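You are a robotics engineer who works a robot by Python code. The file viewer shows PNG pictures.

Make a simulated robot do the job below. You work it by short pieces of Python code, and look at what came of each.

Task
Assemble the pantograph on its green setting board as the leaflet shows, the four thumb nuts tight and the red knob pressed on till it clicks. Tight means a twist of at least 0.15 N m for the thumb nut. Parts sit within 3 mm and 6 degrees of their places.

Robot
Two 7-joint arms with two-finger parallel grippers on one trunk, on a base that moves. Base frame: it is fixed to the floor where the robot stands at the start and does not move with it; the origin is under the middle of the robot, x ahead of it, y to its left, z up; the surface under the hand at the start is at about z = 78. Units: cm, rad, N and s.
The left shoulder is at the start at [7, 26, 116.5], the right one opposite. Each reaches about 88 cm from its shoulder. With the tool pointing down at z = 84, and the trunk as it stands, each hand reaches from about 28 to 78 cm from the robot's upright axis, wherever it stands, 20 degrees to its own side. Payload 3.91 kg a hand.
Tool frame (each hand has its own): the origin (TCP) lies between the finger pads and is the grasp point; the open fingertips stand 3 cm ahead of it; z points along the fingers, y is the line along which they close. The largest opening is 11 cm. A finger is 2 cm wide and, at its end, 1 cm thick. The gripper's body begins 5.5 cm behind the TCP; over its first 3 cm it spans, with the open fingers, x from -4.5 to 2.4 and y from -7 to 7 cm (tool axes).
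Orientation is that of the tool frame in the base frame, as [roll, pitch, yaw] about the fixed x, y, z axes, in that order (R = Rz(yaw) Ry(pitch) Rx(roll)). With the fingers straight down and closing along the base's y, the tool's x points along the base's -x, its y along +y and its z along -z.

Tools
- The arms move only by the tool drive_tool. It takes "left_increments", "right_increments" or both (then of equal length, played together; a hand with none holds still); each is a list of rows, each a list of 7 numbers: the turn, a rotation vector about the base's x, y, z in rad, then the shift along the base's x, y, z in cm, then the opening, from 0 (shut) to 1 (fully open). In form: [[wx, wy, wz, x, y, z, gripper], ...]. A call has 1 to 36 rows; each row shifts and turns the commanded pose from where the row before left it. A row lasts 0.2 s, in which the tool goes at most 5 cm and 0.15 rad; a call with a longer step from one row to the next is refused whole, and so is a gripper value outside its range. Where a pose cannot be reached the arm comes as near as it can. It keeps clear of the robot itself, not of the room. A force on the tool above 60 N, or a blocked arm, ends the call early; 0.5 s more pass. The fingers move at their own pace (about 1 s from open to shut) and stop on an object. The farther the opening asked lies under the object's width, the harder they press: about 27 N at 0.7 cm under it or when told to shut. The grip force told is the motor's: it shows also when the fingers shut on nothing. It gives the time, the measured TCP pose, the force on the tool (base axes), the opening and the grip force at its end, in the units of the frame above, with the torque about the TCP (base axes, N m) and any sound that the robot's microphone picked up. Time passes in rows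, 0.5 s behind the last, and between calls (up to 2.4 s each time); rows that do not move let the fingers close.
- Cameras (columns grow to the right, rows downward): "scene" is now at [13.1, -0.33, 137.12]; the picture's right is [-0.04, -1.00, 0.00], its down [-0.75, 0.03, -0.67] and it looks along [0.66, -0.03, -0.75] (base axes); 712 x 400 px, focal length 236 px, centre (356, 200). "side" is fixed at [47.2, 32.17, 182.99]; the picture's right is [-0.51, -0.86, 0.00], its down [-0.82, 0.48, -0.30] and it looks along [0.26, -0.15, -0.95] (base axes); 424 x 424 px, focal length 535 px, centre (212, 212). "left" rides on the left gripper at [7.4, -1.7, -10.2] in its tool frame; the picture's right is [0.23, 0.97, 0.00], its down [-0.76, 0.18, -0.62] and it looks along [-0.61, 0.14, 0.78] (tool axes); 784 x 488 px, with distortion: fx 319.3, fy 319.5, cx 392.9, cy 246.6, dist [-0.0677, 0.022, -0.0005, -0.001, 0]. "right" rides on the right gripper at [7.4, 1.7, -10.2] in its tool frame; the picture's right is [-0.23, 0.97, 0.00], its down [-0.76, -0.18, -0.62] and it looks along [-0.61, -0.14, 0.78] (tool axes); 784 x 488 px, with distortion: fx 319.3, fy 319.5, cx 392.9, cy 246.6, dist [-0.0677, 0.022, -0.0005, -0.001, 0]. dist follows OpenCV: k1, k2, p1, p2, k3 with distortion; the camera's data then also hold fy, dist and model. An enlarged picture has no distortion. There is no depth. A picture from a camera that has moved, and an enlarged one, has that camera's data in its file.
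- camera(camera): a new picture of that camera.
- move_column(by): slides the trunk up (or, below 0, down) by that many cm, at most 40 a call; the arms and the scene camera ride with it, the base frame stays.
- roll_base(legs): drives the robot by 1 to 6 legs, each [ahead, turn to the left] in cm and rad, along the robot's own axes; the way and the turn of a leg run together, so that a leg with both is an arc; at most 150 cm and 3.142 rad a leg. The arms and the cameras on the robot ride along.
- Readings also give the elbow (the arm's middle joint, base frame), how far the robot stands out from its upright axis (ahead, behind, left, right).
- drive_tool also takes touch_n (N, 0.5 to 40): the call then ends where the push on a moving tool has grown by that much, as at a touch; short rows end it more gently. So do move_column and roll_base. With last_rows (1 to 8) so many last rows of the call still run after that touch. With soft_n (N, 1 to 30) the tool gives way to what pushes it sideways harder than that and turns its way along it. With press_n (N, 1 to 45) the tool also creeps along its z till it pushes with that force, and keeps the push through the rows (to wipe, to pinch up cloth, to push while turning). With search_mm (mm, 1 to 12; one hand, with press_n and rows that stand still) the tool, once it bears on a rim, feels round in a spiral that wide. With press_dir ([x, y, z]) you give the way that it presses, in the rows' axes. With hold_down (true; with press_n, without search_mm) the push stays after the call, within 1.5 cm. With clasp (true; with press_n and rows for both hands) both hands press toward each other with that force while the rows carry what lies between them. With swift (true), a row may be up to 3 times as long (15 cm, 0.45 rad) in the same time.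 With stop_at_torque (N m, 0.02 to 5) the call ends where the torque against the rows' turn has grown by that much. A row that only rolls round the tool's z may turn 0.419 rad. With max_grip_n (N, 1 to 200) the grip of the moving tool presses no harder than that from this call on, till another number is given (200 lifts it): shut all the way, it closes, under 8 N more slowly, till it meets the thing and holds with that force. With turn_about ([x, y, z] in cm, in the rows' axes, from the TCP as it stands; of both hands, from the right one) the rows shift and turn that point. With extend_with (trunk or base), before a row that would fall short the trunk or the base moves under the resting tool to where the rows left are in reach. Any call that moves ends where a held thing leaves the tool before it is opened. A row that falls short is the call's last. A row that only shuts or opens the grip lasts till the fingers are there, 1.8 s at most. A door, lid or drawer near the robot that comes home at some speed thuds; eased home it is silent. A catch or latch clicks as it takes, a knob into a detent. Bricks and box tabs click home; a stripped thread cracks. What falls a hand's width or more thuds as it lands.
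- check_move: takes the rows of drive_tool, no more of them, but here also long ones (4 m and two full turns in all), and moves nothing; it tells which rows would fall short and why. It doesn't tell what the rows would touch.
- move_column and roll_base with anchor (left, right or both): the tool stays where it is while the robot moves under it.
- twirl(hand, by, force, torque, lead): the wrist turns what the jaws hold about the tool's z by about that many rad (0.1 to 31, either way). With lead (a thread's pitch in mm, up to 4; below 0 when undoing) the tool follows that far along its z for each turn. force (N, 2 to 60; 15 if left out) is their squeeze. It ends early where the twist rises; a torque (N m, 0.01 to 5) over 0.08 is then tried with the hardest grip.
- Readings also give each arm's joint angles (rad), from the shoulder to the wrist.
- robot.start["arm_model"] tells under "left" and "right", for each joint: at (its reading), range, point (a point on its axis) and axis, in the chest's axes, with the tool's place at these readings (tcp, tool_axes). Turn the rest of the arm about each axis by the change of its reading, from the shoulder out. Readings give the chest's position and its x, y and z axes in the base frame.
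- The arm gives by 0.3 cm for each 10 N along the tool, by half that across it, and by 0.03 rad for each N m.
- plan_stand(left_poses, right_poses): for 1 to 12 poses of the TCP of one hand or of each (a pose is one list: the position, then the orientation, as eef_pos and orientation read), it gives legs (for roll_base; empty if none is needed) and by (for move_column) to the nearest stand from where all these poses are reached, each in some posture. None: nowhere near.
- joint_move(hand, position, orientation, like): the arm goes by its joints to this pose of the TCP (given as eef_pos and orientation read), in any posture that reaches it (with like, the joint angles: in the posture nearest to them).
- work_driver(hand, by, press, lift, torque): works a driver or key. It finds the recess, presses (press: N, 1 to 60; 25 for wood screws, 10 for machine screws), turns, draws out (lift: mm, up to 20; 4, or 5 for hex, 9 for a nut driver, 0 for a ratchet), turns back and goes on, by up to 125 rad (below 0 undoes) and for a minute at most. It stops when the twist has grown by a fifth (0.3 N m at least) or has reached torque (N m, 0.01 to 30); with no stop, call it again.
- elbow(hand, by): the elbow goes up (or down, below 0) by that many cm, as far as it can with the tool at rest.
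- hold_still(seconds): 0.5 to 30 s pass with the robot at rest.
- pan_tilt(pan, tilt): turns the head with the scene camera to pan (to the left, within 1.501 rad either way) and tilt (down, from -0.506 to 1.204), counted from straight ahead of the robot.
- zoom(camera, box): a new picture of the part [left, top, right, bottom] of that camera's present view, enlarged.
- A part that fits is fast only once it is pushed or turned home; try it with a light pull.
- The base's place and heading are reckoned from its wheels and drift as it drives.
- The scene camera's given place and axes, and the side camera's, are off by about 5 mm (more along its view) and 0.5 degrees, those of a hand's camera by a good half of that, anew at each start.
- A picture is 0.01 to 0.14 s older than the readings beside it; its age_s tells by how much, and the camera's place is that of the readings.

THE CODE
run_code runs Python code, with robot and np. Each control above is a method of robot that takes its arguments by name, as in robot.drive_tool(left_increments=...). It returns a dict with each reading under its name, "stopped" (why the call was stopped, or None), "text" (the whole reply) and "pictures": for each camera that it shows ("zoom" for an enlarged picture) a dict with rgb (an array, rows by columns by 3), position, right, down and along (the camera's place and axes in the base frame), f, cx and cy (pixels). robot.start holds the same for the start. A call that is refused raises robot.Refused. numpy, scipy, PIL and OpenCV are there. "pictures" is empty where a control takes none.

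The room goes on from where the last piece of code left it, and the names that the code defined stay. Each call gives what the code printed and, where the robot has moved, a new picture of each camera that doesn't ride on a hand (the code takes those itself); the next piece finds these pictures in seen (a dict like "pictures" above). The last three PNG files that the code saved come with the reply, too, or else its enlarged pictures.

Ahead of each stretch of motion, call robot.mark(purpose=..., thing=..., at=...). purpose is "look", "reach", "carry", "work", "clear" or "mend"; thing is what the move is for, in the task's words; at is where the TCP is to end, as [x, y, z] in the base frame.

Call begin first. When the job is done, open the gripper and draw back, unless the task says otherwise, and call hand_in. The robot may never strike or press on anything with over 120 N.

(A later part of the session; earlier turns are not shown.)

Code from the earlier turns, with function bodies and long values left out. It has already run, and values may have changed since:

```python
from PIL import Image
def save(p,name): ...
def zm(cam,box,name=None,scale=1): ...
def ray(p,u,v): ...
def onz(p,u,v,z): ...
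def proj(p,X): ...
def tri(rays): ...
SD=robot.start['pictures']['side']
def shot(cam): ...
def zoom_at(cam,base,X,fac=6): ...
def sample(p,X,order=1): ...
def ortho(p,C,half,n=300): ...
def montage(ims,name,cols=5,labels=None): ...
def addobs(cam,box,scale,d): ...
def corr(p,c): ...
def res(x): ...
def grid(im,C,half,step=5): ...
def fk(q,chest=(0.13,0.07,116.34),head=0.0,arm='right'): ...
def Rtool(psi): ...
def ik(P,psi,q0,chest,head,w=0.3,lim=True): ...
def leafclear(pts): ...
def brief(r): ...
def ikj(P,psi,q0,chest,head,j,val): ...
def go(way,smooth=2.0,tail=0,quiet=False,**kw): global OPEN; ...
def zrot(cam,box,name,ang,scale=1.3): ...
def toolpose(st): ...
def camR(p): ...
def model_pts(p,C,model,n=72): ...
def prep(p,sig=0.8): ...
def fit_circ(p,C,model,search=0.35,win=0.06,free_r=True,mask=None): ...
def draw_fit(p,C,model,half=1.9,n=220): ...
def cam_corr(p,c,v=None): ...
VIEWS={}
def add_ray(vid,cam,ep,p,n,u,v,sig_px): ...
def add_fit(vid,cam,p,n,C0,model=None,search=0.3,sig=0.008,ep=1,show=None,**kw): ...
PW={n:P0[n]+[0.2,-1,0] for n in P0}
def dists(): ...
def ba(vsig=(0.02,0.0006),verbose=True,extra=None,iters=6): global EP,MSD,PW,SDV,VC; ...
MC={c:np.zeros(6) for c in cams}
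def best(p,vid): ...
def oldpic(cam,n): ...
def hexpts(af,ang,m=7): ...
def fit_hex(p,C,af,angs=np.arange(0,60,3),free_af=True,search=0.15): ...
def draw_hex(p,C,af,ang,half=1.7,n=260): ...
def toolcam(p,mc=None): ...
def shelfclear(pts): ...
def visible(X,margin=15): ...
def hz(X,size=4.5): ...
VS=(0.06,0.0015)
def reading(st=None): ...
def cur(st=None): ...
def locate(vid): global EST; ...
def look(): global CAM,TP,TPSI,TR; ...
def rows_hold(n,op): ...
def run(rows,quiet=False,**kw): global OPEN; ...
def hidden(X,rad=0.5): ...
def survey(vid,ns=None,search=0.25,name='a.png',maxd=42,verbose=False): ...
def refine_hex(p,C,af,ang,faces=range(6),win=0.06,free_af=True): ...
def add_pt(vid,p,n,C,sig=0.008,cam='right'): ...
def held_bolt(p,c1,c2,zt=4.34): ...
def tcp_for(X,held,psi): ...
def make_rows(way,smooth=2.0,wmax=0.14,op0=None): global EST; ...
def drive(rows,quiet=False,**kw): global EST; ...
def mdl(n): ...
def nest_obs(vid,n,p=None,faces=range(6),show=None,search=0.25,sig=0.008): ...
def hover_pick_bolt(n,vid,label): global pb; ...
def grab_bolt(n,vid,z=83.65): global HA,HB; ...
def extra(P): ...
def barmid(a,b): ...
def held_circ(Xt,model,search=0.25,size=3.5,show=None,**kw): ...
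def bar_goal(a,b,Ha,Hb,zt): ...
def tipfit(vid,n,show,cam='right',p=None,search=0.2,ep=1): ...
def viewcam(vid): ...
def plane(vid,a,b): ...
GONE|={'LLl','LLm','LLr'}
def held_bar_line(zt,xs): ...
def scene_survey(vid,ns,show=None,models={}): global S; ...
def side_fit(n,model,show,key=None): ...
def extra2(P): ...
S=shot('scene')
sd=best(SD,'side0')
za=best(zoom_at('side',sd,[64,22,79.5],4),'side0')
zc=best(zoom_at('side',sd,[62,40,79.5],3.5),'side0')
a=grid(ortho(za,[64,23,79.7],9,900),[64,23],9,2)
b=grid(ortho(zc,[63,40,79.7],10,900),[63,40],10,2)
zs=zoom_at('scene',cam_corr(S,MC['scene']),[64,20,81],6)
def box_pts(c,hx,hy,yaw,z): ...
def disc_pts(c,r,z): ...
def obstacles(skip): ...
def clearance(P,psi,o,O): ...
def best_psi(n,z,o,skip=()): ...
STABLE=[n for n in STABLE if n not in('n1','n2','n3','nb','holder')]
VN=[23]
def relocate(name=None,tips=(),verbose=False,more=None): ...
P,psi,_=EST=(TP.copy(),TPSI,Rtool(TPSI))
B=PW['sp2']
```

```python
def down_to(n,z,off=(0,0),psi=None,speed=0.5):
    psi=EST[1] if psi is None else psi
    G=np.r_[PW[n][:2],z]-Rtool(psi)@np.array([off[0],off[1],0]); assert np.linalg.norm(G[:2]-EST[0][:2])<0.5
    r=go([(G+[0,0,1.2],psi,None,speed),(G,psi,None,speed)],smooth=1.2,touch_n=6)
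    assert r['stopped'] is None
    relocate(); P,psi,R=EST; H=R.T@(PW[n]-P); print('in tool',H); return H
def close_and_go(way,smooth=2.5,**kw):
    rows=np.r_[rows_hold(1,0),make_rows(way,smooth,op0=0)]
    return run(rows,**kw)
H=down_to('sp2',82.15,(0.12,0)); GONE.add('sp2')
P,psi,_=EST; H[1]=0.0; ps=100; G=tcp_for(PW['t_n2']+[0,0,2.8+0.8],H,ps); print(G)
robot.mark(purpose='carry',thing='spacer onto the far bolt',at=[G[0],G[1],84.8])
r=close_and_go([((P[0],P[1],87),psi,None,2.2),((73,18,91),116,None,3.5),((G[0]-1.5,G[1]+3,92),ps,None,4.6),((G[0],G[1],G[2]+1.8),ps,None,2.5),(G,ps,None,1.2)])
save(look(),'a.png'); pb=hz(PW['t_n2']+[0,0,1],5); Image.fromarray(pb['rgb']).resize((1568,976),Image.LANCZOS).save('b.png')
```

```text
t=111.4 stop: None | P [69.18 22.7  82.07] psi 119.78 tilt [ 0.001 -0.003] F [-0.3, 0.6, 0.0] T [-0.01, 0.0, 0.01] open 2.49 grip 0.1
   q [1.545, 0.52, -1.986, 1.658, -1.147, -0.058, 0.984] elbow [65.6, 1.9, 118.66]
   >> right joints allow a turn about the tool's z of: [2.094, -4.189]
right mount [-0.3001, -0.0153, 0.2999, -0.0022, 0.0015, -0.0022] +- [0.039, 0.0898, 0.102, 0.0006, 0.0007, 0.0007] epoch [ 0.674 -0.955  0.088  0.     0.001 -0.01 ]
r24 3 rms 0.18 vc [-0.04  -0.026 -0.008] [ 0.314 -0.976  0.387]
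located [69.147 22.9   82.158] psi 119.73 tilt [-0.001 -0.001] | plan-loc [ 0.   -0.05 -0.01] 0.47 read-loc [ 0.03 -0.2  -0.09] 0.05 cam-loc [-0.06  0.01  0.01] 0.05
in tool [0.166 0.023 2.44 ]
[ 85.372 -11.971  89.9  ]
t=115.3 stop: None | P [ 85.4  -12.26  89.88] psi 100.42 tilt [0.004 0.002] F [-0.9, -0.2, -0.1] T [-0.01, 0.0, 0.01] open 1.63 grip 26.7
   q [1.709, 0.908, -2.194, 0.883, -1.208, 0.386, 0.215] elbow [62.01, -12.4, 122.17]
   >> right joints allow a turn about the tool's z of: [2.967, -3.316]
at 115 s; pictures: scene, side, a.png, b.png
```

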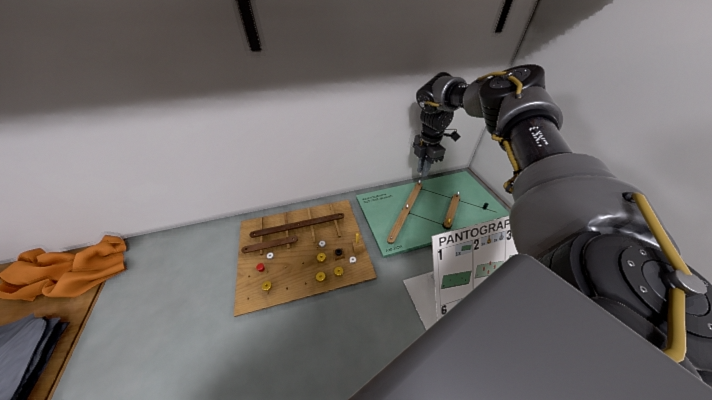

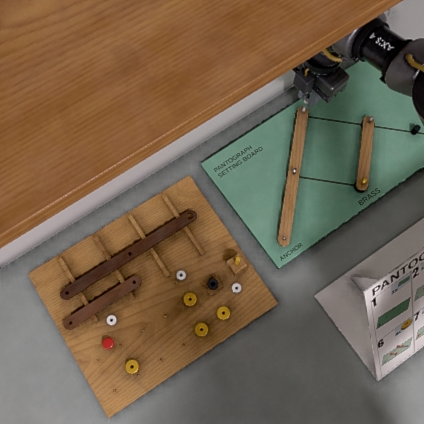

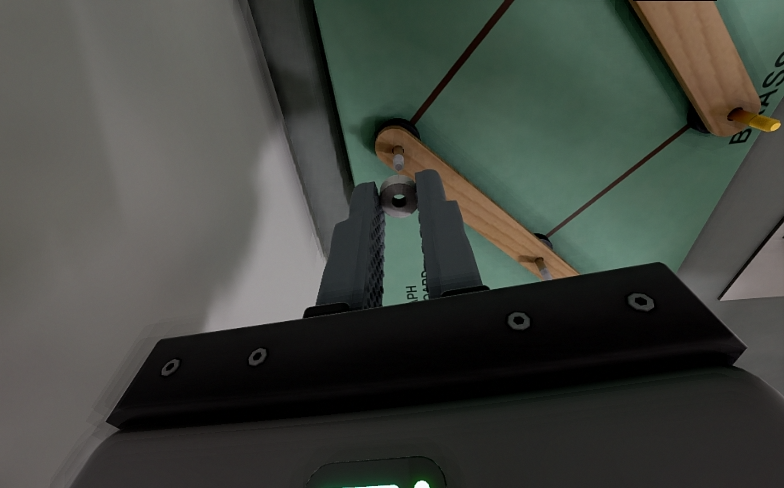

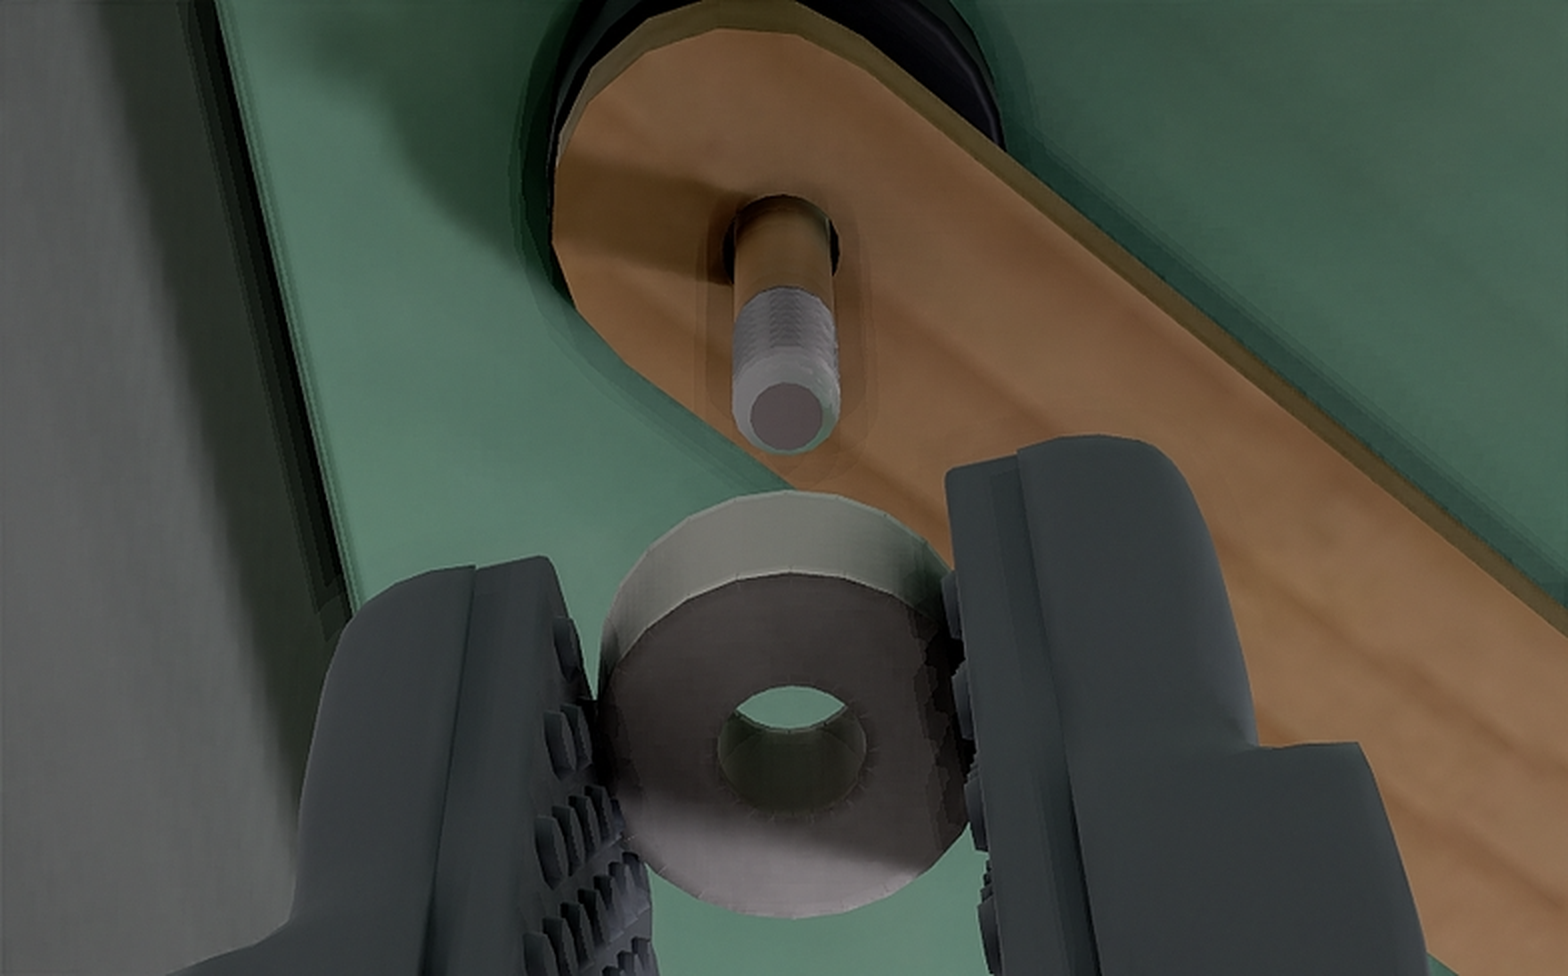

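```python
ZLIGHT=81.55
def align_ring(n,H,height,model,tips,name='c.png'):
    vid,show=relocate(tips=tips); sh=[]
    C,rr,e=held_circ(H,model,show=sh,search=0.15,win=0.04); print('held',C,rr,round(e,4))
    P,psi,R=EST; bot=P+R@(C+[0,0,height]); d=PW['t_'+n]-bot; print('tip - ring bottom',d)
    montage([s[0] for s in show]+sh,name,7)
    return C,d,e
SPM=lambda h:[(0.333,0,'all'),(0.897,0,'all'),(0.897,-h,'near')]
C,d,e=align_ring('n2',H,0.8,SPM(0.8),['t_n2','t_n1','t_nb'])
assert np.linalg.norm(d[:2])<0.3 and abs(C[1])<0.08
def slide_on(d,zend,touch=4,zslow=None):
    global EST
    P,psi,_=EST; EST=(P,psi,Rtool(psi)); G=P+[d[0],d[1],0]; ztip=P[2]+d[2]
    r=go([((G[0],G[1],ztip+0.5),psi,None,0.5),((G[0],G[1],ztip-0.3),psi,None,0.25),((G[0],G[1],zend+0.3),psi,None,0.5),((G[0],G[1],zend-0.1),psi,None,0.25)],smooth=1.2,touch_n=touch)
    look(); print('tip level',round(ztip,2),'seat',round(zend,2),'cam TCP',TP,'aim',G[:2]); return r
r=slide_on(d,ZLIGHT+C[2]+0.8)
pb=hz(PW['t_n2']-[0,0,1.5],5); save(pb,'b.png')
```

```text
t_n2 [-0.039  0.05 ] [0.214] 0.0056 
t_nb [-0.117 -0.006] [0.199] 0.001 
right mount [-0.2991, -0.0172, 0.3005, -0.0021, 0.0014, -0.0022] +- [0.0389, 0.0898, 0.1019, 0.0006, 0.0007, 0.0006] epoch [ 0.673 -0.954  0.089  0.     0.001 -0.01 ]
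r25 2 rms 0.22 vc [-0.025 -0.035  0.04 ] [ 0.282 -1.102  0.973]
located [ 85.395 -12.114  90.017] psi 100.29 tilt [0.004 0.003] | plan-loc [-0.02  0.14 -0.12] -0.29 read-loc [ 0.01 -0.15 -0.14] 0.12 cam-loc [-0.04  0.01  0.06] 0.08
held [0.128 0.01  2.44 ] [0.338 0.895 0.894] 0.0035
tip - ring bottom [-0.018  0.107 -2.916]
t=119.0 stop: stopped in row 15 (right hand): the force on the tool changed by as much as was asked; the commanded pose now lies on the row's line, as far along as the tool got | P [ 85.46 -12.15  84.68] psi 100.42 tilt [0.004 0.002] F [-0.2, 0.8, 0.2] T [-0.01, -0.01, -0.01] open 1.63 grip 26.9
   q [1.574, 0.876, -2.169, 0.819, -1.11, 0.394, 0.229] elbow [62.41, -11.33, 119.14]
   >> right joints allow a turn about the tool's z of: [3.142, -3.491]
   >> stopped in row 15 (right hand): the force on the tool changed by as much as was asked; the commanded pose now lies on the row's line, as far along as the tool got
tip level 87.1 seat 84.79 cam TCP [ 85.49  -11.926  84.745] aim [ 85.377 -12.007]
at 119 s; pictures: scene, side, c.png, b.png
```

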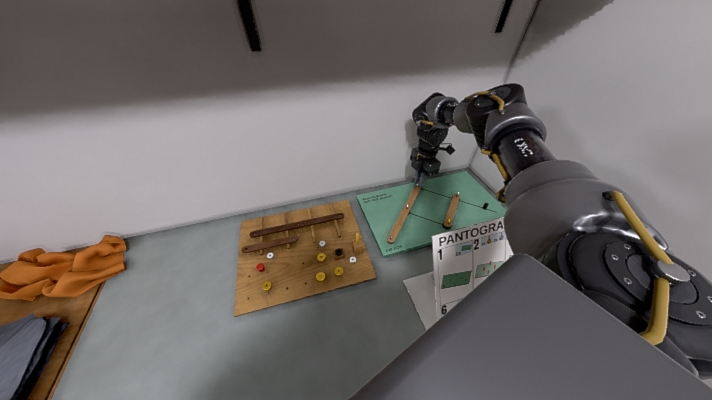

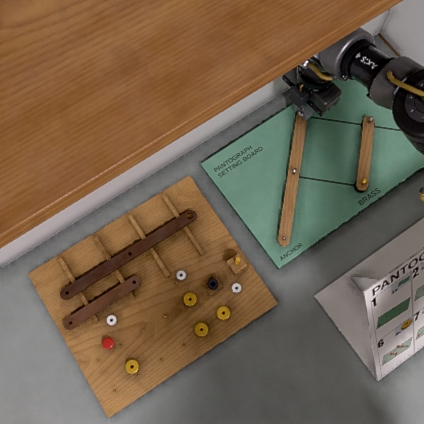

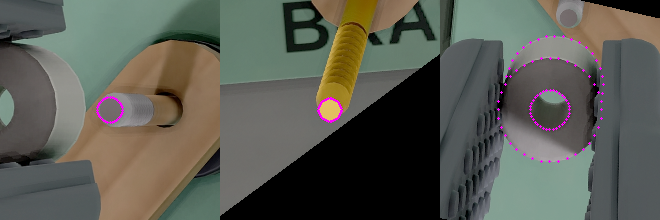

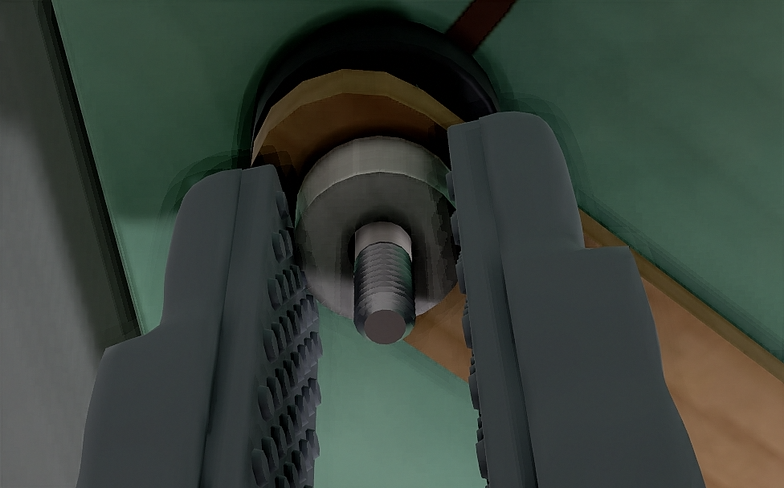

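```python
def tipfit(vid,n,show,cam='right',p=None,search=0.2,ep=1):
    p=p or hz(PW[n],2.2); pc=cam_corr(p,MC[cam]); q=prep(p,1.0); q.update({k:pc[k] for k in('position','right','down','along')})
    # the flat top is evenly coloured and ringed by an edge
    th=np.arange(24)*np.pi/12; N=np.stack([np.cos(th),np.sin(th),0*th],1); g=np.arange(-search,search+1e-6,0.01); D=np.array([[a,b,0] for a in g for b in g])
    inner=sample(q,PW[n]+D[:,None]+np.r_[N*0.17,N[::2]*0.09][None]); outer=sample(q,PW[n]+D[:,None]+(N*0.225)[None])
    m=inner.mean(1,keepdims=True); sc=np.sqrt(np.linalg.norm(outer-m,axis=-1)).mean(1)-1.5*np.sqrt(np.linalg.norm(inner-m,axis=-1)).mean(1)
    C0=PW[n]+D[sc.argmax()]
    C,rr,e=add_fit(vid,cam,p,n,C0,model=[(0.197,0,'all')],search=0,show=show,sig=0.012,win=0.025)
    bad=e>0.006 or abs(rr[0]-0.197)>0.012
    print(n,(C-PW[n])[:2],rr,round(e,4),'REJECT' if bad else '')
    if bad: VIEWS[vid]['obs'].pop(n)
def release(label,op,zup):
    global EST
    EST=(TP.copy(),TPSI,Rtool(TPSI)); P,psi,_=EST
    robot.mark(purpose='clear',thing=label,at=[P[0],P[1],zup]); run(rows_hold(1,op),quiet=True); return P,psi
P,psi=release('spacer on the far bolt',2.6,88.5); B=PW['sp3']
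robot.mark(purpose='reach',thing='second spacer',at=[B[0],B[1],82.15])
r=go([((P[0],P[1],88.5),psi,None,2.5),((82,-5,90.3),psi,None,4),((B[0]+1,B[1]-2.5,89.8),96,2.5,4.7),((B[0],B[1],88),96,None,2.5),((B[0],B[1],85.5),96,None,1.6)],smooth=2.5)
relocate(); H=down_to('sp3',82.15); GONE.add('sp3')
P,psi,_=EST; H[1]=0.01; ps=100; G=tcp_for(PW['t_n3']+[0,0,2.8+0.8],H,ps); print(G)
robot.mark(purpose='carry',thing='spacer onto the right bolt',at=[G[0],G[1],84.8])
r=close_and_go([((P[0],P[1],87),psi,None,2.2),((70.5,20,91),psi,None,3.5),((G[0]-0.5,G[1]+3,92),ps,None,4.6),((G[0],G[1],G[2]+1.8),ps,None,2.5),(G,ps,None,1.2)])
C,d,e=align_ring('n3',H,0.8,SPM(0.8),['t_n3','t_n2','t_nb','t_n1']); save(CAM,'a.png')
```

```text
t=123.2 stop: None | P [68.37 26.77 85.4 ] psi 96.23 tilt [ 0.002 -0.001] F [-0.8, 0.1, -0.3] T [0.02, -0.04, 0.04] open 2.54 grip 0.0
   q [1.625, 0.428, -1.997, 1.669, -1.166, 0.009, 1.499] elbow [66.05, 5.16, 121.31]
   >> right joints allow a turn about the tool's z of: [1.571, -4.712]
nutA [-0.028  0.023] [0.369 1.181] 0.0132 REJECT
right mount [-0.2989, -0.0156, 0.3016, -0.0021, 0.0014, -0.0022] +- [0.0389, 0.0897, 0.1019, 0.0006, 0.0007, 0.0006] epoch [ 0.672 -0.955  0.09   0.     0.001 -0.01 ]
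r26 5 rms 0.33 vc [-0.023  0.005  0.017] [ 0.585 -0.224 -0.753]
located [68.352 26.894 85.469] psi 96.16 tilt [ 0.002 -0.002] | plan-loc [0.12 0.06 0.03] -0.16 read-loc [ 0.02 -0.12 -0.07] 0.07 cam-loc [-0.03 -0.01  0.01] -0.03
t=125.3 stop: None | P [68.5  26.94 82.22] psi 95.83 tilt [0.001 0.   ] F [0.3, 0.2, -0.2] T [0.0, 0.02, -0.01] open 2.54 grip 0.1
   q [1.559, 0.412, -2.011, 1.611, -1.129, -0.03, 1.47] elbow [66.0, 6.41, 118.73]
   >> right joints allow a turn about the tool's z of: [1.571, -4.538]
nutA [-0.096  0.169] [0.361 1.171] 0.0115 REJECT
right mount [-0.3, -0.0186, 0.3024, -0.0021, 0.0013, -0.0022] +- [0.0389, 0.0897, 0.1019, 0.0006, 0.0006, 0.0006] epoch [ 0.674 -0.953  0.093  0.     0.001 -0.01 ]
r27 4 rms 0.13 vc [-0.02  -0.129 -0.012] [ 1.148 -1.03  -0.104]
located [68.443 27.029 82.202] psi 95.66 tilt [ 0.002 -0.001] | plan-loc [ 0.03 -0.08 -0.05] 0.50 read-loc [ 0.06 -0.09  0.02] 0.17 cam-loc [-0.02  0.12  0.08] 0.03
in tool [ 0.073 -0.016  2.479]
[ 76.452 -22.82   89.937]
t=129.9 stop: None | P [ 76.51 -22.98  89.81] psi 100.02 tilt [-0.004 -0.003] F [-0.9, 0.0, 0.2] T [0.0, 0.03, 0.02] open 1.6 grip 27.0
   q [1.866, 1.258, -2.244, 1.175, -1.243, 0.23, 0.122] elbow [53.86, -23.27, 122.99]
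   >> right joints allow a turn about the tool's z of: [2.967, -3.142]
t_n3 [ 0.136 -0.073] [0.196] 0.0012 
t_n2 [ 0.065 -0.124] [0.195] 0.0023 
right mount [-0.2972, -0.019, 0.3014, -0.0022, 0.0015, -0.0024] +- [0.0388, 0.0897, 0.1019, 0.0006, 0.0006, 0.0006] epoch [ 0.677 -0.96   0.092  0.     0.001 -0.01 ]
r28 2 rms 0.36 vc [ 0.095  0.049 -0.038] [-0.761  0.375  0.675]
located [ 76.591 -22.809  89.886] psi 99.96 tilt [-0.003  0.001] | plan-loc [-0.14 -0.01  0.05] 0.04 read-loc [-0.08 -0.17 -0.08] 0.05 cam-loc [ 0.1  -0.03 -0.07] 0.02
held [0.06  0.009 2.479] [0.338 0.896 0.895] 0.0032
tip - ring bottom [-0.107 -0.028 -2.759]
at 130 s; pictures: scene, side, c.png, a.png
```

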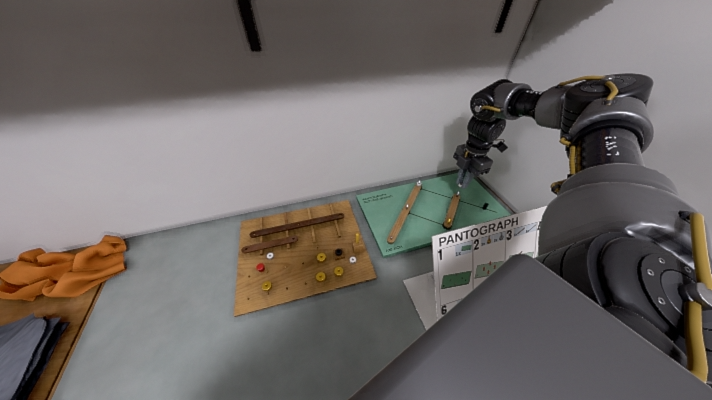

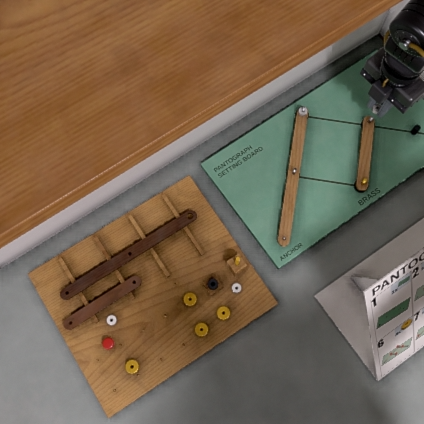

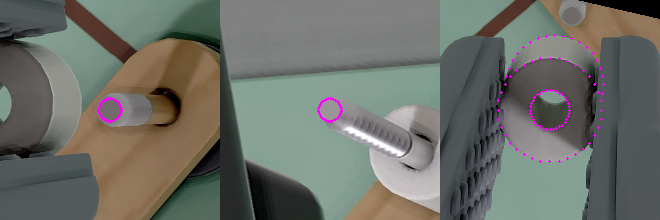

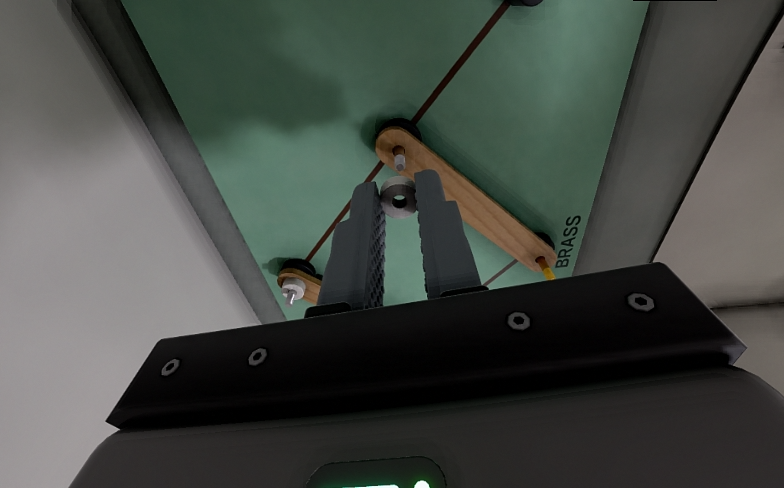

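```python
r=slide_on(d,ZLIGHT+C[2]+0.8)
pb=hz(PW['t_n3']-[0,0,1.5],5); save(pb,'b.png')
```

```text
t=133.1 stop: None | P [ 76.49 -23.02  84.68] psi 100.07 tilt [-0.    -0.003] F [0.3, -0.1, 0.3] T [-0.03, -0.01, -0.02] open 1.6 grip 27.1
   q [1.632, 1.244, -2.119, 1.127, -1.133, 0.22, 0.126] elbow [54.59, -22.49, 120.02]
   >> right joints allow a turn about the tool's z of: [2.967, -3.142]
tip level 87.13 seat 84.83 cam TCP [ 76.432 -22.784  84.767] aim [ 76.484 -22.837]
at 133 s; pictures: scene, side, b.png
```

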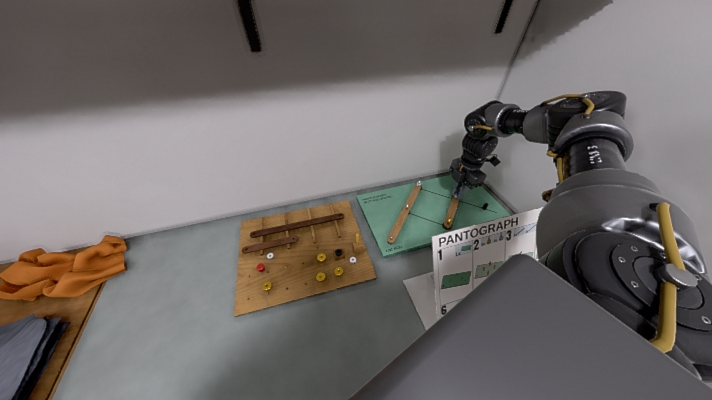

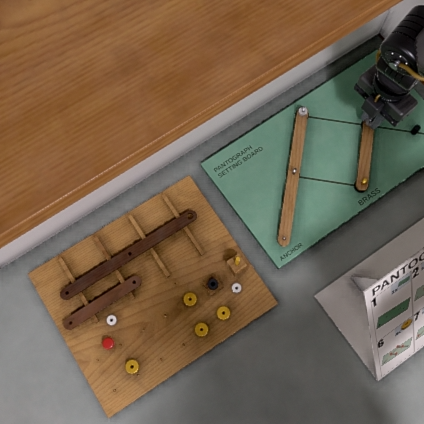

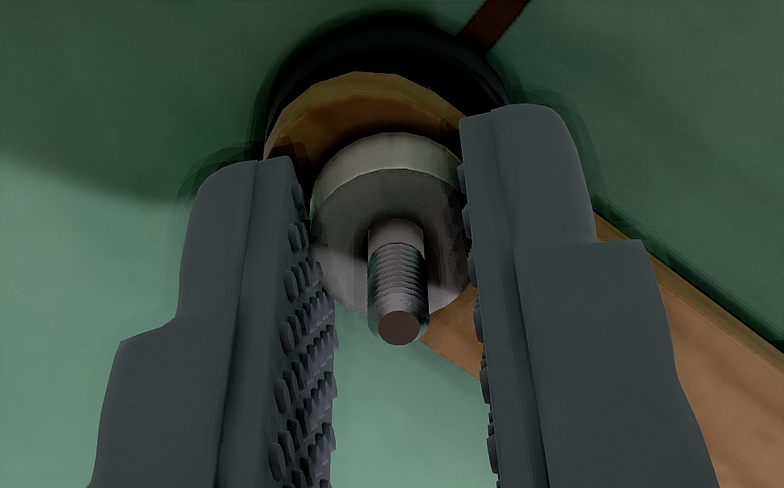

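```python
P,psi=release('spacer on the right bolt',2.6,88.5); B=PW['sp1']
robot.mark(purpose='reach',thing='third spacer',at=[B[0],B[1],82.15])
r=go([((P[0],P[1],88.5),psi,None,2.5),((74,-16,91),112,None,4),((B[0]+0.3,B[1]-1.5,91),190,2.5,4.7),((B[0],B[1],89),190,None,2.5),((B[0],B[1],85.8),190,None,1.6)],smooth=2.5)
relocate('c.png',verbose=True,tips=['t_n1']); save(CAM,'a.png')
```

```text
t=137.9 stop: None | P [60.94 18.68 85.61] psi 190.20 tilt [-0.    -0.005] F [0.1, -0.6, -0.8] T [0.0, -0.02, 0.01] open 2.6 grip 0.1
   q [1.653, 0.621, -2.046, 2.105, -1.171, -0.154, 0.063] elbow [65.18, -2.11, 121.87]
   >> right joints allow a turn about the tool's z of: [2.967, -3.142]
nutB [-0.112  0.155] [0.358 1.201] 0.0061 
nutC [-0.093  0.135] [0.342 1.22 ] 0.005 
sp1 [-0.103  0.132] [0.336 0.895] 0.0019 
right mount [-0.2565, -0.0045, 0.2917, -0.0021, 0.0016, -0.0024] +- [0.03, 0.086, 0.101, 0.0006, 0.0006, 0.0006] epoch [ 0.639 -0.98   0.094  0.     0.001 -0.01 ]
r29 3 rms 0.30 vc [ 0.055 -0.04  -0.023] [ 1.071  0.939 -0.139]
located [60.632 18.766 85.762] psi 190.08 tilt [ 0.001 -0.006] | plan-loc [0.23 0.13 0.04] -0.08 read-loc [ 0.31 -0.09 -0.15] 0.12 cam-loc [-0.05  0.07  0.01] -0.04
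at 138 s; pictures: scene, side, c.png, a.png
```

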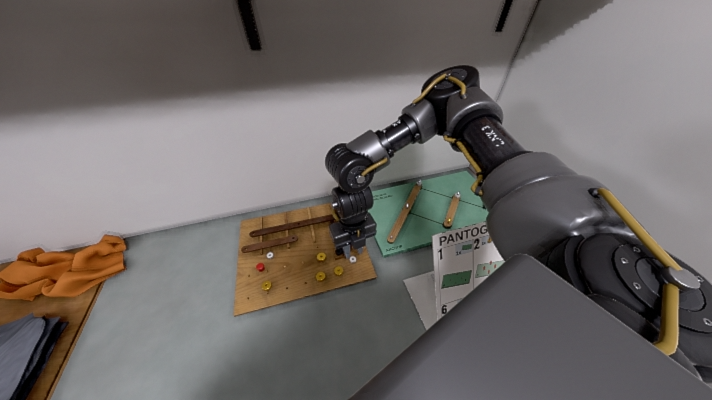

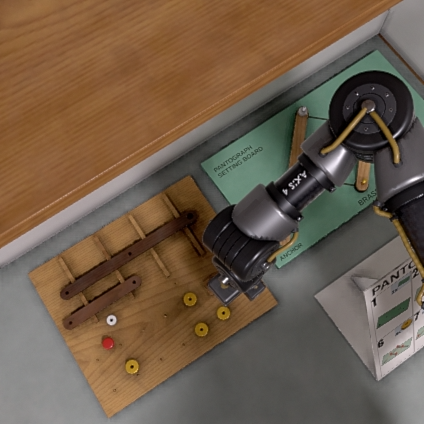

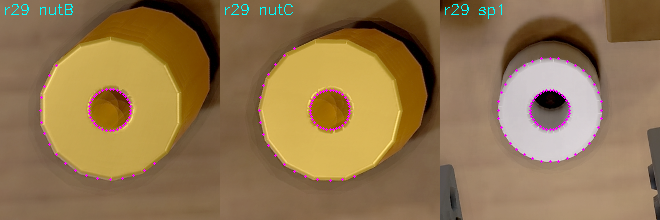

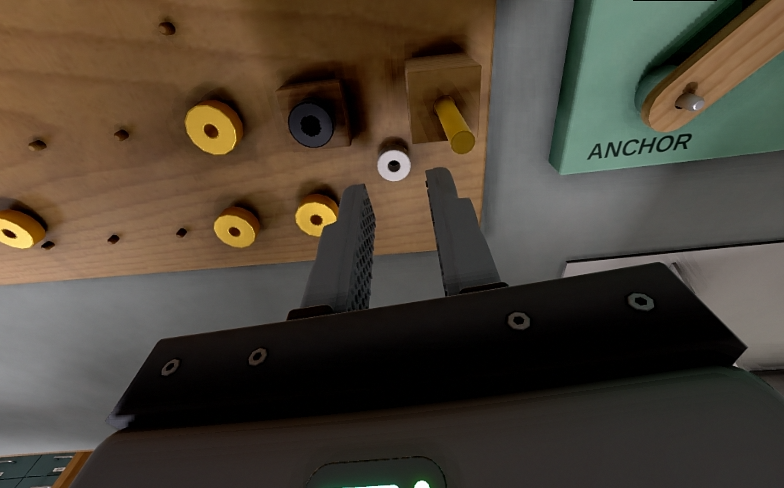

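```python
CAMT=np.array([7.275,1.69,-10.31]); look(); locate('r29')
RL=[]
_loc=locate
def locate(vid):
    out=_loc(vid); RL.append((vid,reading())); return out
H=down_to('sp1',82.1); GONE.add('sp1')
P,psi,_=EST; H[1]=0.0; ps=140; G=tcp_for(PW['t_nb']+[0,0,2.8+0.8],H,ps); print(G)
robot.mark(purpose='carry',thing='spacer onto the brass bolt',at=[G[0],G[1],84.7])
r=close_and_go([((P[0],P[1],88.5),psi,None,2.2),((P[0]+0.3,P[1]-4,91.3),186,None,3),((G[0]-0.3,G[1]+3,92),ps,None,4.6),((G[0],G[1],G[2]+1.8),ps,None,2.5),(G,ps,None,1.2)])
C,d,e=align_ring('nb',H,0.8,SPM(0.8),['t_n3','t_n2','t_nb','t_n1']); save(CAM,'a.png')
```

```text
located [60.757 18.777 85.652] psi 190.08 tilt [ 0.001 -0.006] | plan-loc [-0.12 -0.01  0.11] 0.00 read-loc [ 0.18 -0.1  -0.04] 0.12 cam-loc [-0.05  0.07  0.01] -0.04
t=140.1 stop: None | P [60.93 18.69 82.17] psi 190.20 tilt [-0.007  0.004] F [0.0, 0.0, 0.0] T [-0.02, 0.02, 0.02] open 2.6 grip 0.1
   q [1.569, 0.618, -2.058, 2.035, -1.122, -0.208, -0.005] elbow [65.28, -1.79, 118.98]
   >> right joints allow a turn about the tool's z of: [2.967, -2.967]
right mount [-0.286, 0.0127, 0.3174, -0.002, 0.0017, -0.0023] +- [0.0256, 0.0843, 0.1005, 0.0006, 0.0006, 0.0006] epoch [ 0.65  -0.942  0.095  0.     0.001 -0.01 ]
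r30 3 rms 0.41 vc [-0.012  0.114  0.054] [-0.128  0.398  0.243]
located [60.956 18.877 82.132] psi 190.16 tilt [-0.008  0.005] | plan-loc [-0.14  0.03 -0.03] -0.07 read-loc [-0.03 -0.19  0.04] 0.04 cam-loc [ 0.12 -0.01 -0.03] -0.00
in tool [-0.078 -0.063  2.41 ]
[ 65.925 -13.726  89.861]
t=144.4 stop: None | P [ 65.81 -13.75  89.8 ] psi 140.18 tilt [-0.002 -0.007] F [-0.3, -0.3, -0.4] T [-0.01, 0.01, -0.02] open 1.6 grip 27.3
   q [1.976, 1.463, -2.18, 1.89, -1.368, -0.028, -0.087] elbow [47.93, -27.78, 121.69]
   >> right joints allow a turn about the tool's z of: [2.967, -2.793]
t_nb [-0.003  0.019] [0.198] 0.0009 
t_n1 [0.021 0.033] [0.198] 0.0009 
right mount [-0.2859, 0.013, 0.3182, -0.002, 0.0017, -0.0023] +- [0.0249, 0.0841, 0.1004, 0.0005, 0.0006, 0.0006] epoch [ 0.65  -0.942  0.095  0.     0.001 -0.01 ]
r31 2 rms 0.07 vc [ 0.007 -0.014  0.016] [ 0.131  0.291 -0.117]
located [ 65.885 -13.72   89.861] psi 140.05 tilt [-0.002 -0.006] | plan-loc [ 0.04 -0.01  0.  ] -0.05 read-loc [-0.07 -0.03 -0.06] 0.13 cam-loc [0.01 0.01 0.02] -0.02
held [-0.104  0.011  2.41 ] [0.339 0.897 0.895] 0.003
tip - ring bottom [ 0.071  0.007 -2.798]
at 144 s; pictures: scene, side, c.png, a.png
```

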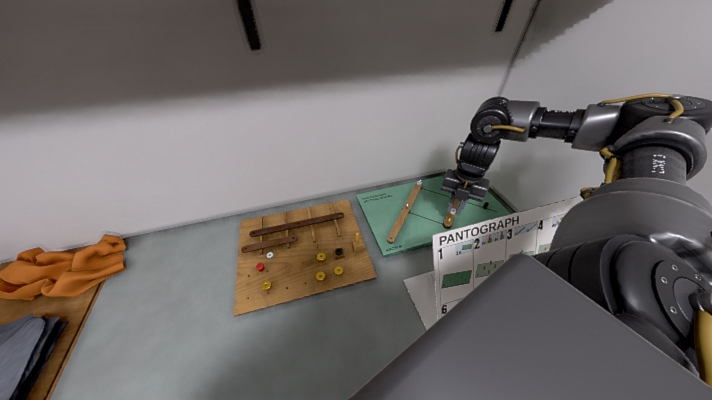

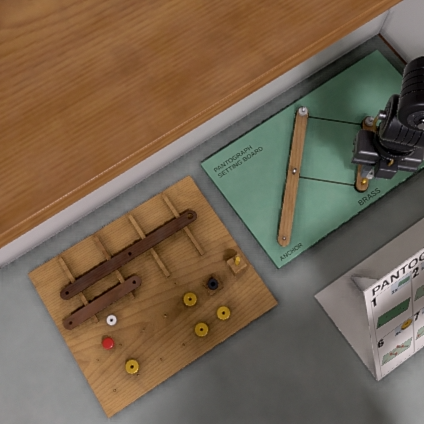

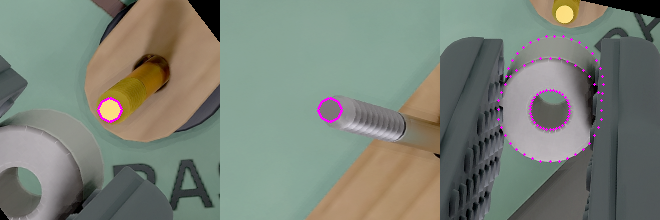

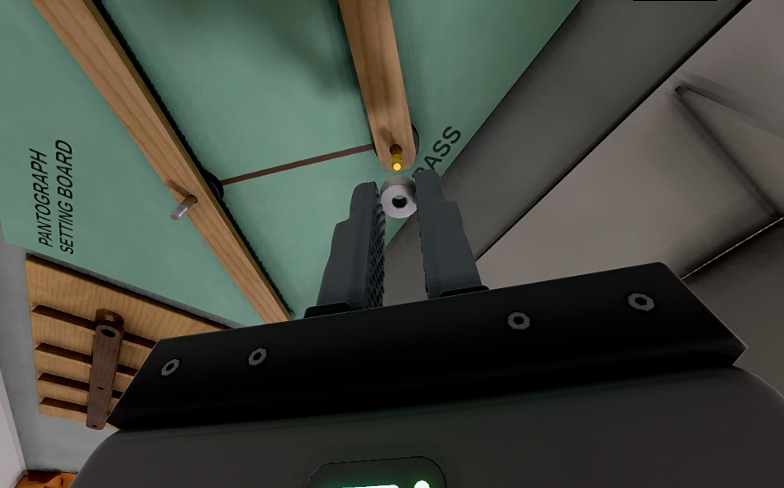

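```python
r=slide_on(d*[0.8,0.8,1],ZLIGHT+C[2]+0.8)
pb=hz(PW['t_nb']-[0,0,1.5],5); save(pb,'b.png')
```

```text
t=147.6 stop: None | P [ 65.9  -13.74  84.68] psi 140.18 tilt [ 0.007 -0.003] F [0.2, -1.6, 2.8] T [-0.05, -0.01, -0.01] open 1.6 grip 27.0
   q [1.827, 1.431, -2.225, 1.841, -1.169, -0.075, -0.117] elbow [48.76, -26.95, 120.52]
   >> right joints allow a turn about the tool's z of: [3.142, -2.793]
tip level 87.06 seat 84.76 cam TCP [ 65.923 -13.677  84.699] aim [ 65.942 -13.714]
at 148 s; pictures: scene, side, b.png
```

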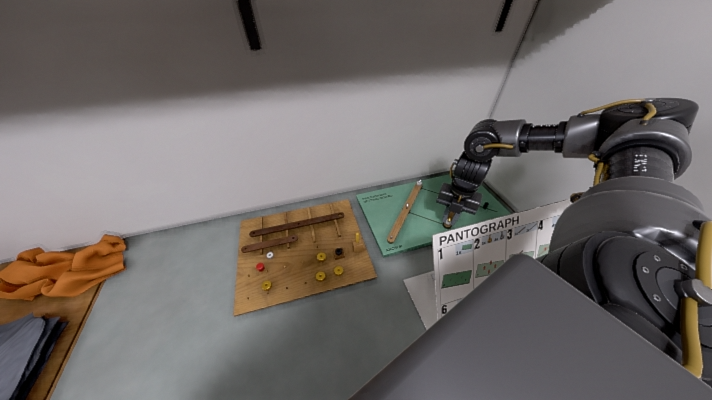

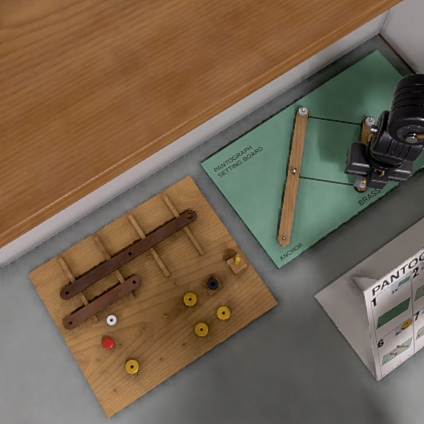

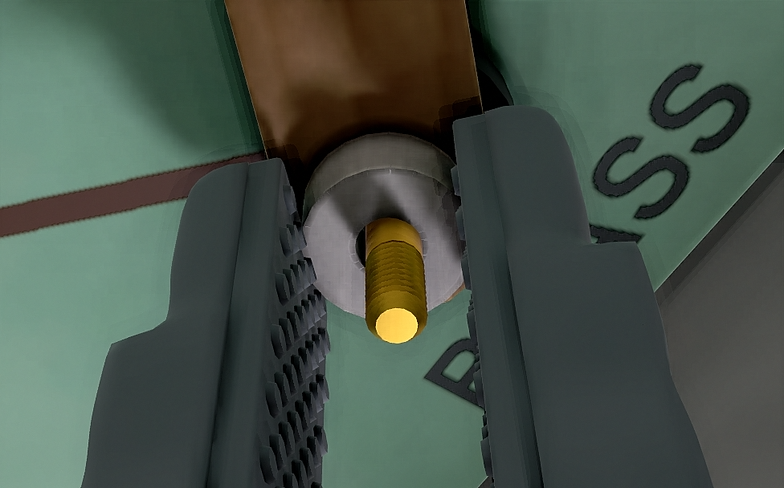

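```python
P,psi=release('spacer on the brass bolt',2.6,88.5); B=PW['sp4']
robot.mark(purpose='reach',thing='fourth spacer',at=[B[0],B[1],82.1])
r=go([((P[0],P[1],88.5),psi,None,2.5),((67,-6,91),148,None,4),((69,17,91),178,None,4.7),((B[0],B[1]-2,89.8),200,2.5,4.7),((B[0],B[1],88),200,None,2.5),((B[0],B[1],85.5),200,None,1.6)],smooth=2.5)
relocate(); H=down_to('sp4',82.1); GONE.add('sp4')
P,psi,_=EST; H[1]=0.01; ps=140; G=tcp_for(PW['t_n1']+[0,0,2.8+0.8],H,ps); print(G)
robot.mark(purpose='carry',thing='spacer onto the left bolt',at=[G[0],G[1],84.7])
r=close_and_go([((P[0],P[1],87),psi,None,2.2),((69,34,91),192,None,3.5),((G[0]-0.5,G[1]+3,92),ps,None,4.6),((G[0],G[1],G[2]+1.8),ps,None,2.5),(G,ps,None,1.2)])
C,d,e=align_ring('n1',H,0.8,SPM(0.8),['t_n3','t_n2','t_nb','t_n1']); save(CAM,'a.png')
```

```text
t=152.6 stop: None | P [67.65 42.65 85.46] psi 199.94 tilt [0.003 0.002] F [-0.3, -0.2, 0.1] T [0.02, 0.01, -0.02] open 2.51 grip 0.1
   q [1.597, 0.0, -2.005, 1.197, -1.171, 0.175, -0.316] elbow [62.29, 20.94, 120.46]
   >> right joints allow a turn about the tool's z of: [3.491, -2.967]
right mount [-0.2869, 0.0136, 0.3179, -0.0019, 0.0017, -0.0023] +- [0.0227, 0.0832, 0.1003, 0.0005, 0.0006, 0.0006] epoch [ 0.651 -0.941  0.095  0.     0.001 -0.01 ]
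r32 3 rms 0.10 vc [-0.003  0.031 -0.035] [-0.146  0.045  0.159]
located [67.63  42.72  85.472] psi 199.85 tilt [0.002 0.001] | plan-loc [-0.03 -0.06  0.03] 0.15 read-loc [ 0.02 -0.07 -0.01] 0.09 cam-loc [ 0.   -0.   -0.05] 0.01
t=154.6 stop: None | P [67.57 42.6  82.12] psi 199.94 tilt [0.004 0.002] F [0.1, 0.2, -0.1] T [0.01, 0.05, 0.02] open 2.51 grip 0.1
   q [1.536, -0.014, -2.033, 1.143, -1.131, 0.148, -0.344] elbow [61.81, 21.59, 118.08]
   >> right joints allow a turn about the tool's z of: [3.491, -2.967]
right mount [-0.29, 0.021, 0.3212, -0.0019, 0.0017, -0.0022] +- [0.0212, 0.0827, 0.1002, 0.0005, 0.0006, 0.0006] epoch [ 0.649 -0.931  0.095  0.     0.001 -0.01 ]
r33 3 rms 0.19 vc [0.009 0.049 0.019] [-0.249  0.561 -0.688]
located [67.64  42.616 82.103] psi 199.81 tilt [0.002 0.002] | plan-loc [-0.04  0.04 -0.  ] 0.04 read-loc [-0.07 -0.02  0.02] 0.13 cam-loc [ 0.05  0.02 -0.02] -0.05
in tool [-0.016 -0.056  2.376]
[74.861 -2.932 89.832]
t=159.1 stop: None | P [74.83 -3.04 89.83] psi 139.95 tilt [0.004 0.002] F [-0.9, 0.0, -0.6] T [0.02, -0.01, -0.02] open 1.65 grip 27.0
   q [1.805, 1.086, -2.101, 1.663, -1.239, 0.077, 0.063] elbow [58.38, -18.07, 123.65]
   >> right joints allow a turn about the tool's z of: [2.967, -3.142]
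t_nb [-0.093 -0.06 ] [0.199] 0.0009 
t_n1 [-0.067 -0.013] [0.199] 0.0009 
right mount [-0.2944, 0.017, 0.3268, -0.0017, 0.0017, -0.0021] +- [0.0209, 0.0825, 0.1001, 0.0005, 0.0006, 0.0006] epoch [ 0.652 -0.937  0.101  0.     0.001 -0.01 ]
r34 3 rms 0.22 vc [-0.051 -0.038  0.087] [1.761 0.415 1.193]
located [74.754 -2.98  89.797] psi 139.93 tilt [ 0.002 -0.001] | plan-loc [0.11 0.05 0.04] 0.07 read-loc [ 0.08 -0.06  0.03] 0.02 cam-loc [-0.03 -0.03  0.1 ] 0.04
held [-0.063 -0.001  2.376] [0.339 0.898 0.898] 0.0025
tip - ring bottom [ 0.131 -0.014 -2.772]
at 159 s; pictures: scene, side, c.png, a.png
```

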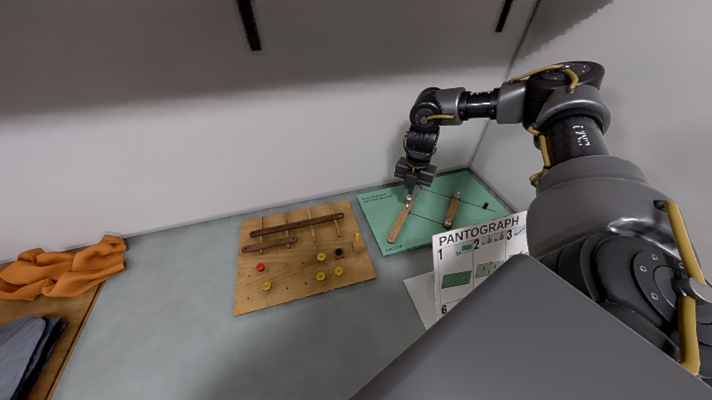

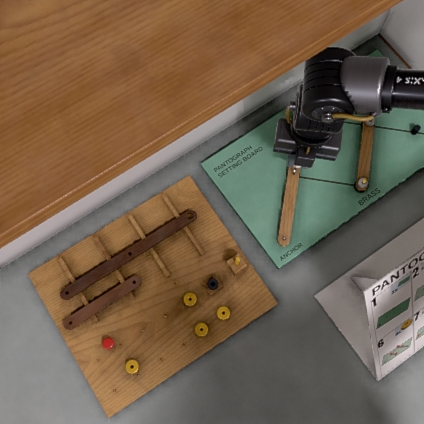

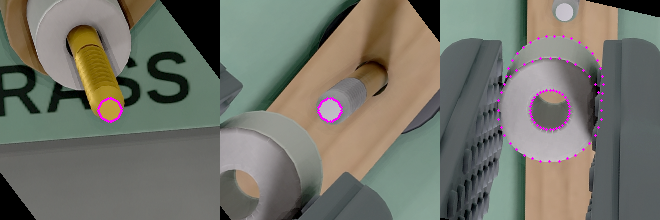

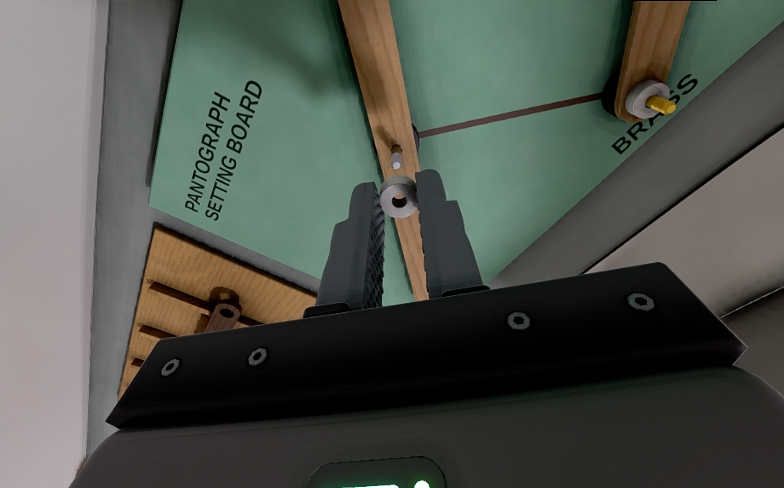

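```python
r=slide_on(d*[0.8,0.8,1],ZLIGHT+C[2]+0.8)
pb=hz(PW['t_n1']-[0,0,1.5],5); save(pb,'b.png')
```

```text
t=162.1 stop: None | P [74.9  -3.08 84.61] psi 139.95 tilt [ 0.003 -0.   ] F [0.4, 0.4, 1.0] T [-0.02, 0.01, -0.01] open 1.65 grip 27.5
   q [1.682, 1.051, -2.133, 1.597, -1.103, 0.042, 0.042] elbow [59.22, -17.05, 121.65]
   >> right joints allow a turn about the tool's z of: [2.967, -3.142]
tip level 87.03 seat 84.73 cam TCP [74.905 -2.982 84.58 ] aim [74.859 -2.991]
at 162 s; pictures: scene, side, b.png
```

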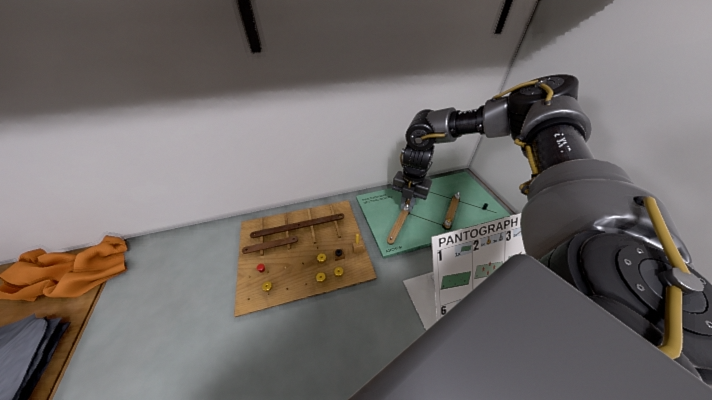

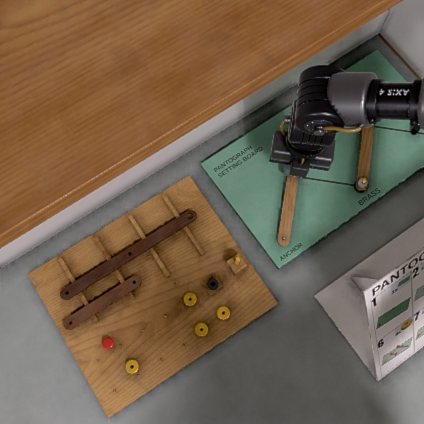

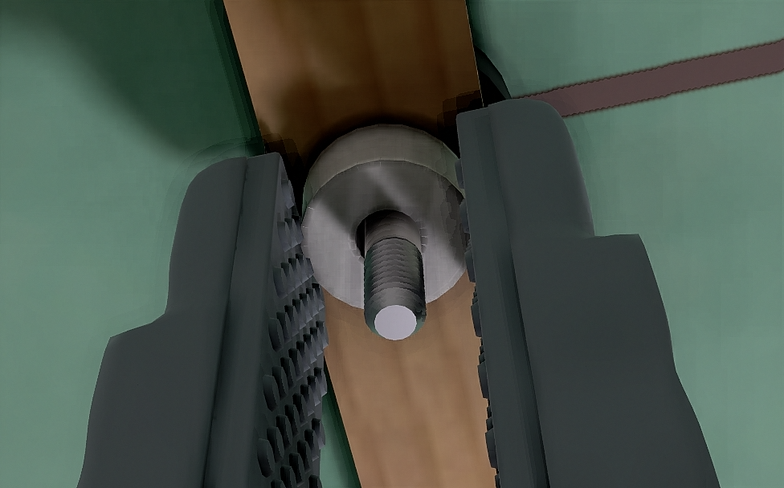

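```python
P,psi=release('spacer on the left bolt',2.7,88.5); M,ang=barmid('SDl','SDr'); ps=ang+180; print(M,ang)
robot.mark(purpose='reach',thing='short dark bar',at=[M[0],M[1],82.85])
r=go([((P[0],P[1],88.5),psi,None,2.5),((74.5,4,90.3),132,None,4),((M[0]+0.2,M[1]-2,89.5),ps,3.5,4.7),((M[0],M[1],88.3),ps,None,2.5),((M[0],M[1],86.3),ps,None,1.6)],smooth=2.5)
def more(vid,show):
    for n in('SDr',):
        if vid not in VIEWS or n not in VIEWS[vid]['obs']: print(n,add_fit(vid,'right',hz(PW[n]),n,PW[n],search=0.25,show=show))
relocate('c.png',verbose=True,more=more); save(CAM,'a.png')
```

```text
[71.285 42.505 80.505] -86.99946558448868
t=166.8 stop: None | P [71.25 42.52 86.29] psi 93.25 tilt [-0.003 -0.001] F [-0.1, -0.1, -0.8] T [-0.02, 0.0, -0.03] open 3.49 grip 0.0
   q [1.585, -0.024, -1.998, 1.004, -1.211, 0.239, 1.382] elbow [61.76, 21.88, 120.04]
   >> right joints allow a turn about the tool's z of: [1.745, -4.712]
SDl [-0.002  0.109] [0.36] 0.004 
nutD [-0.026  0.094] [0.35  1.179] 0.0074 
SDr (array([71.64 , 35.603, 80.507]), array([0.324]), 0.005504243534107327)
right mount [-0.2965, 0.0158, 0.3269, -0.0016, 0.0017, -0.0021] +- [0.0207, 0.0825, 0.1001, 0.0005, 0.0006, 0.0006] epoch [ 0.655 -0.935  0.101  0.     0.001 -0.01 ]
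r35 3 rms 0.22 vc [-0.022 -0.057 -0.032] [ 0.885  0.046 -0.24 ]
located [71.206 42.515 86.343] psi 93.33 tilt [-0.001 -0.001] | plan-loc [ 0.08 -0.01 -0.04] -0.33 read-loc [ 0.04  0.   -0.05] -0.08 cam-loc [-0.01  0.08  0.02] -0.01
at 167 s; pictures: scene, side, c.png, a.png
```

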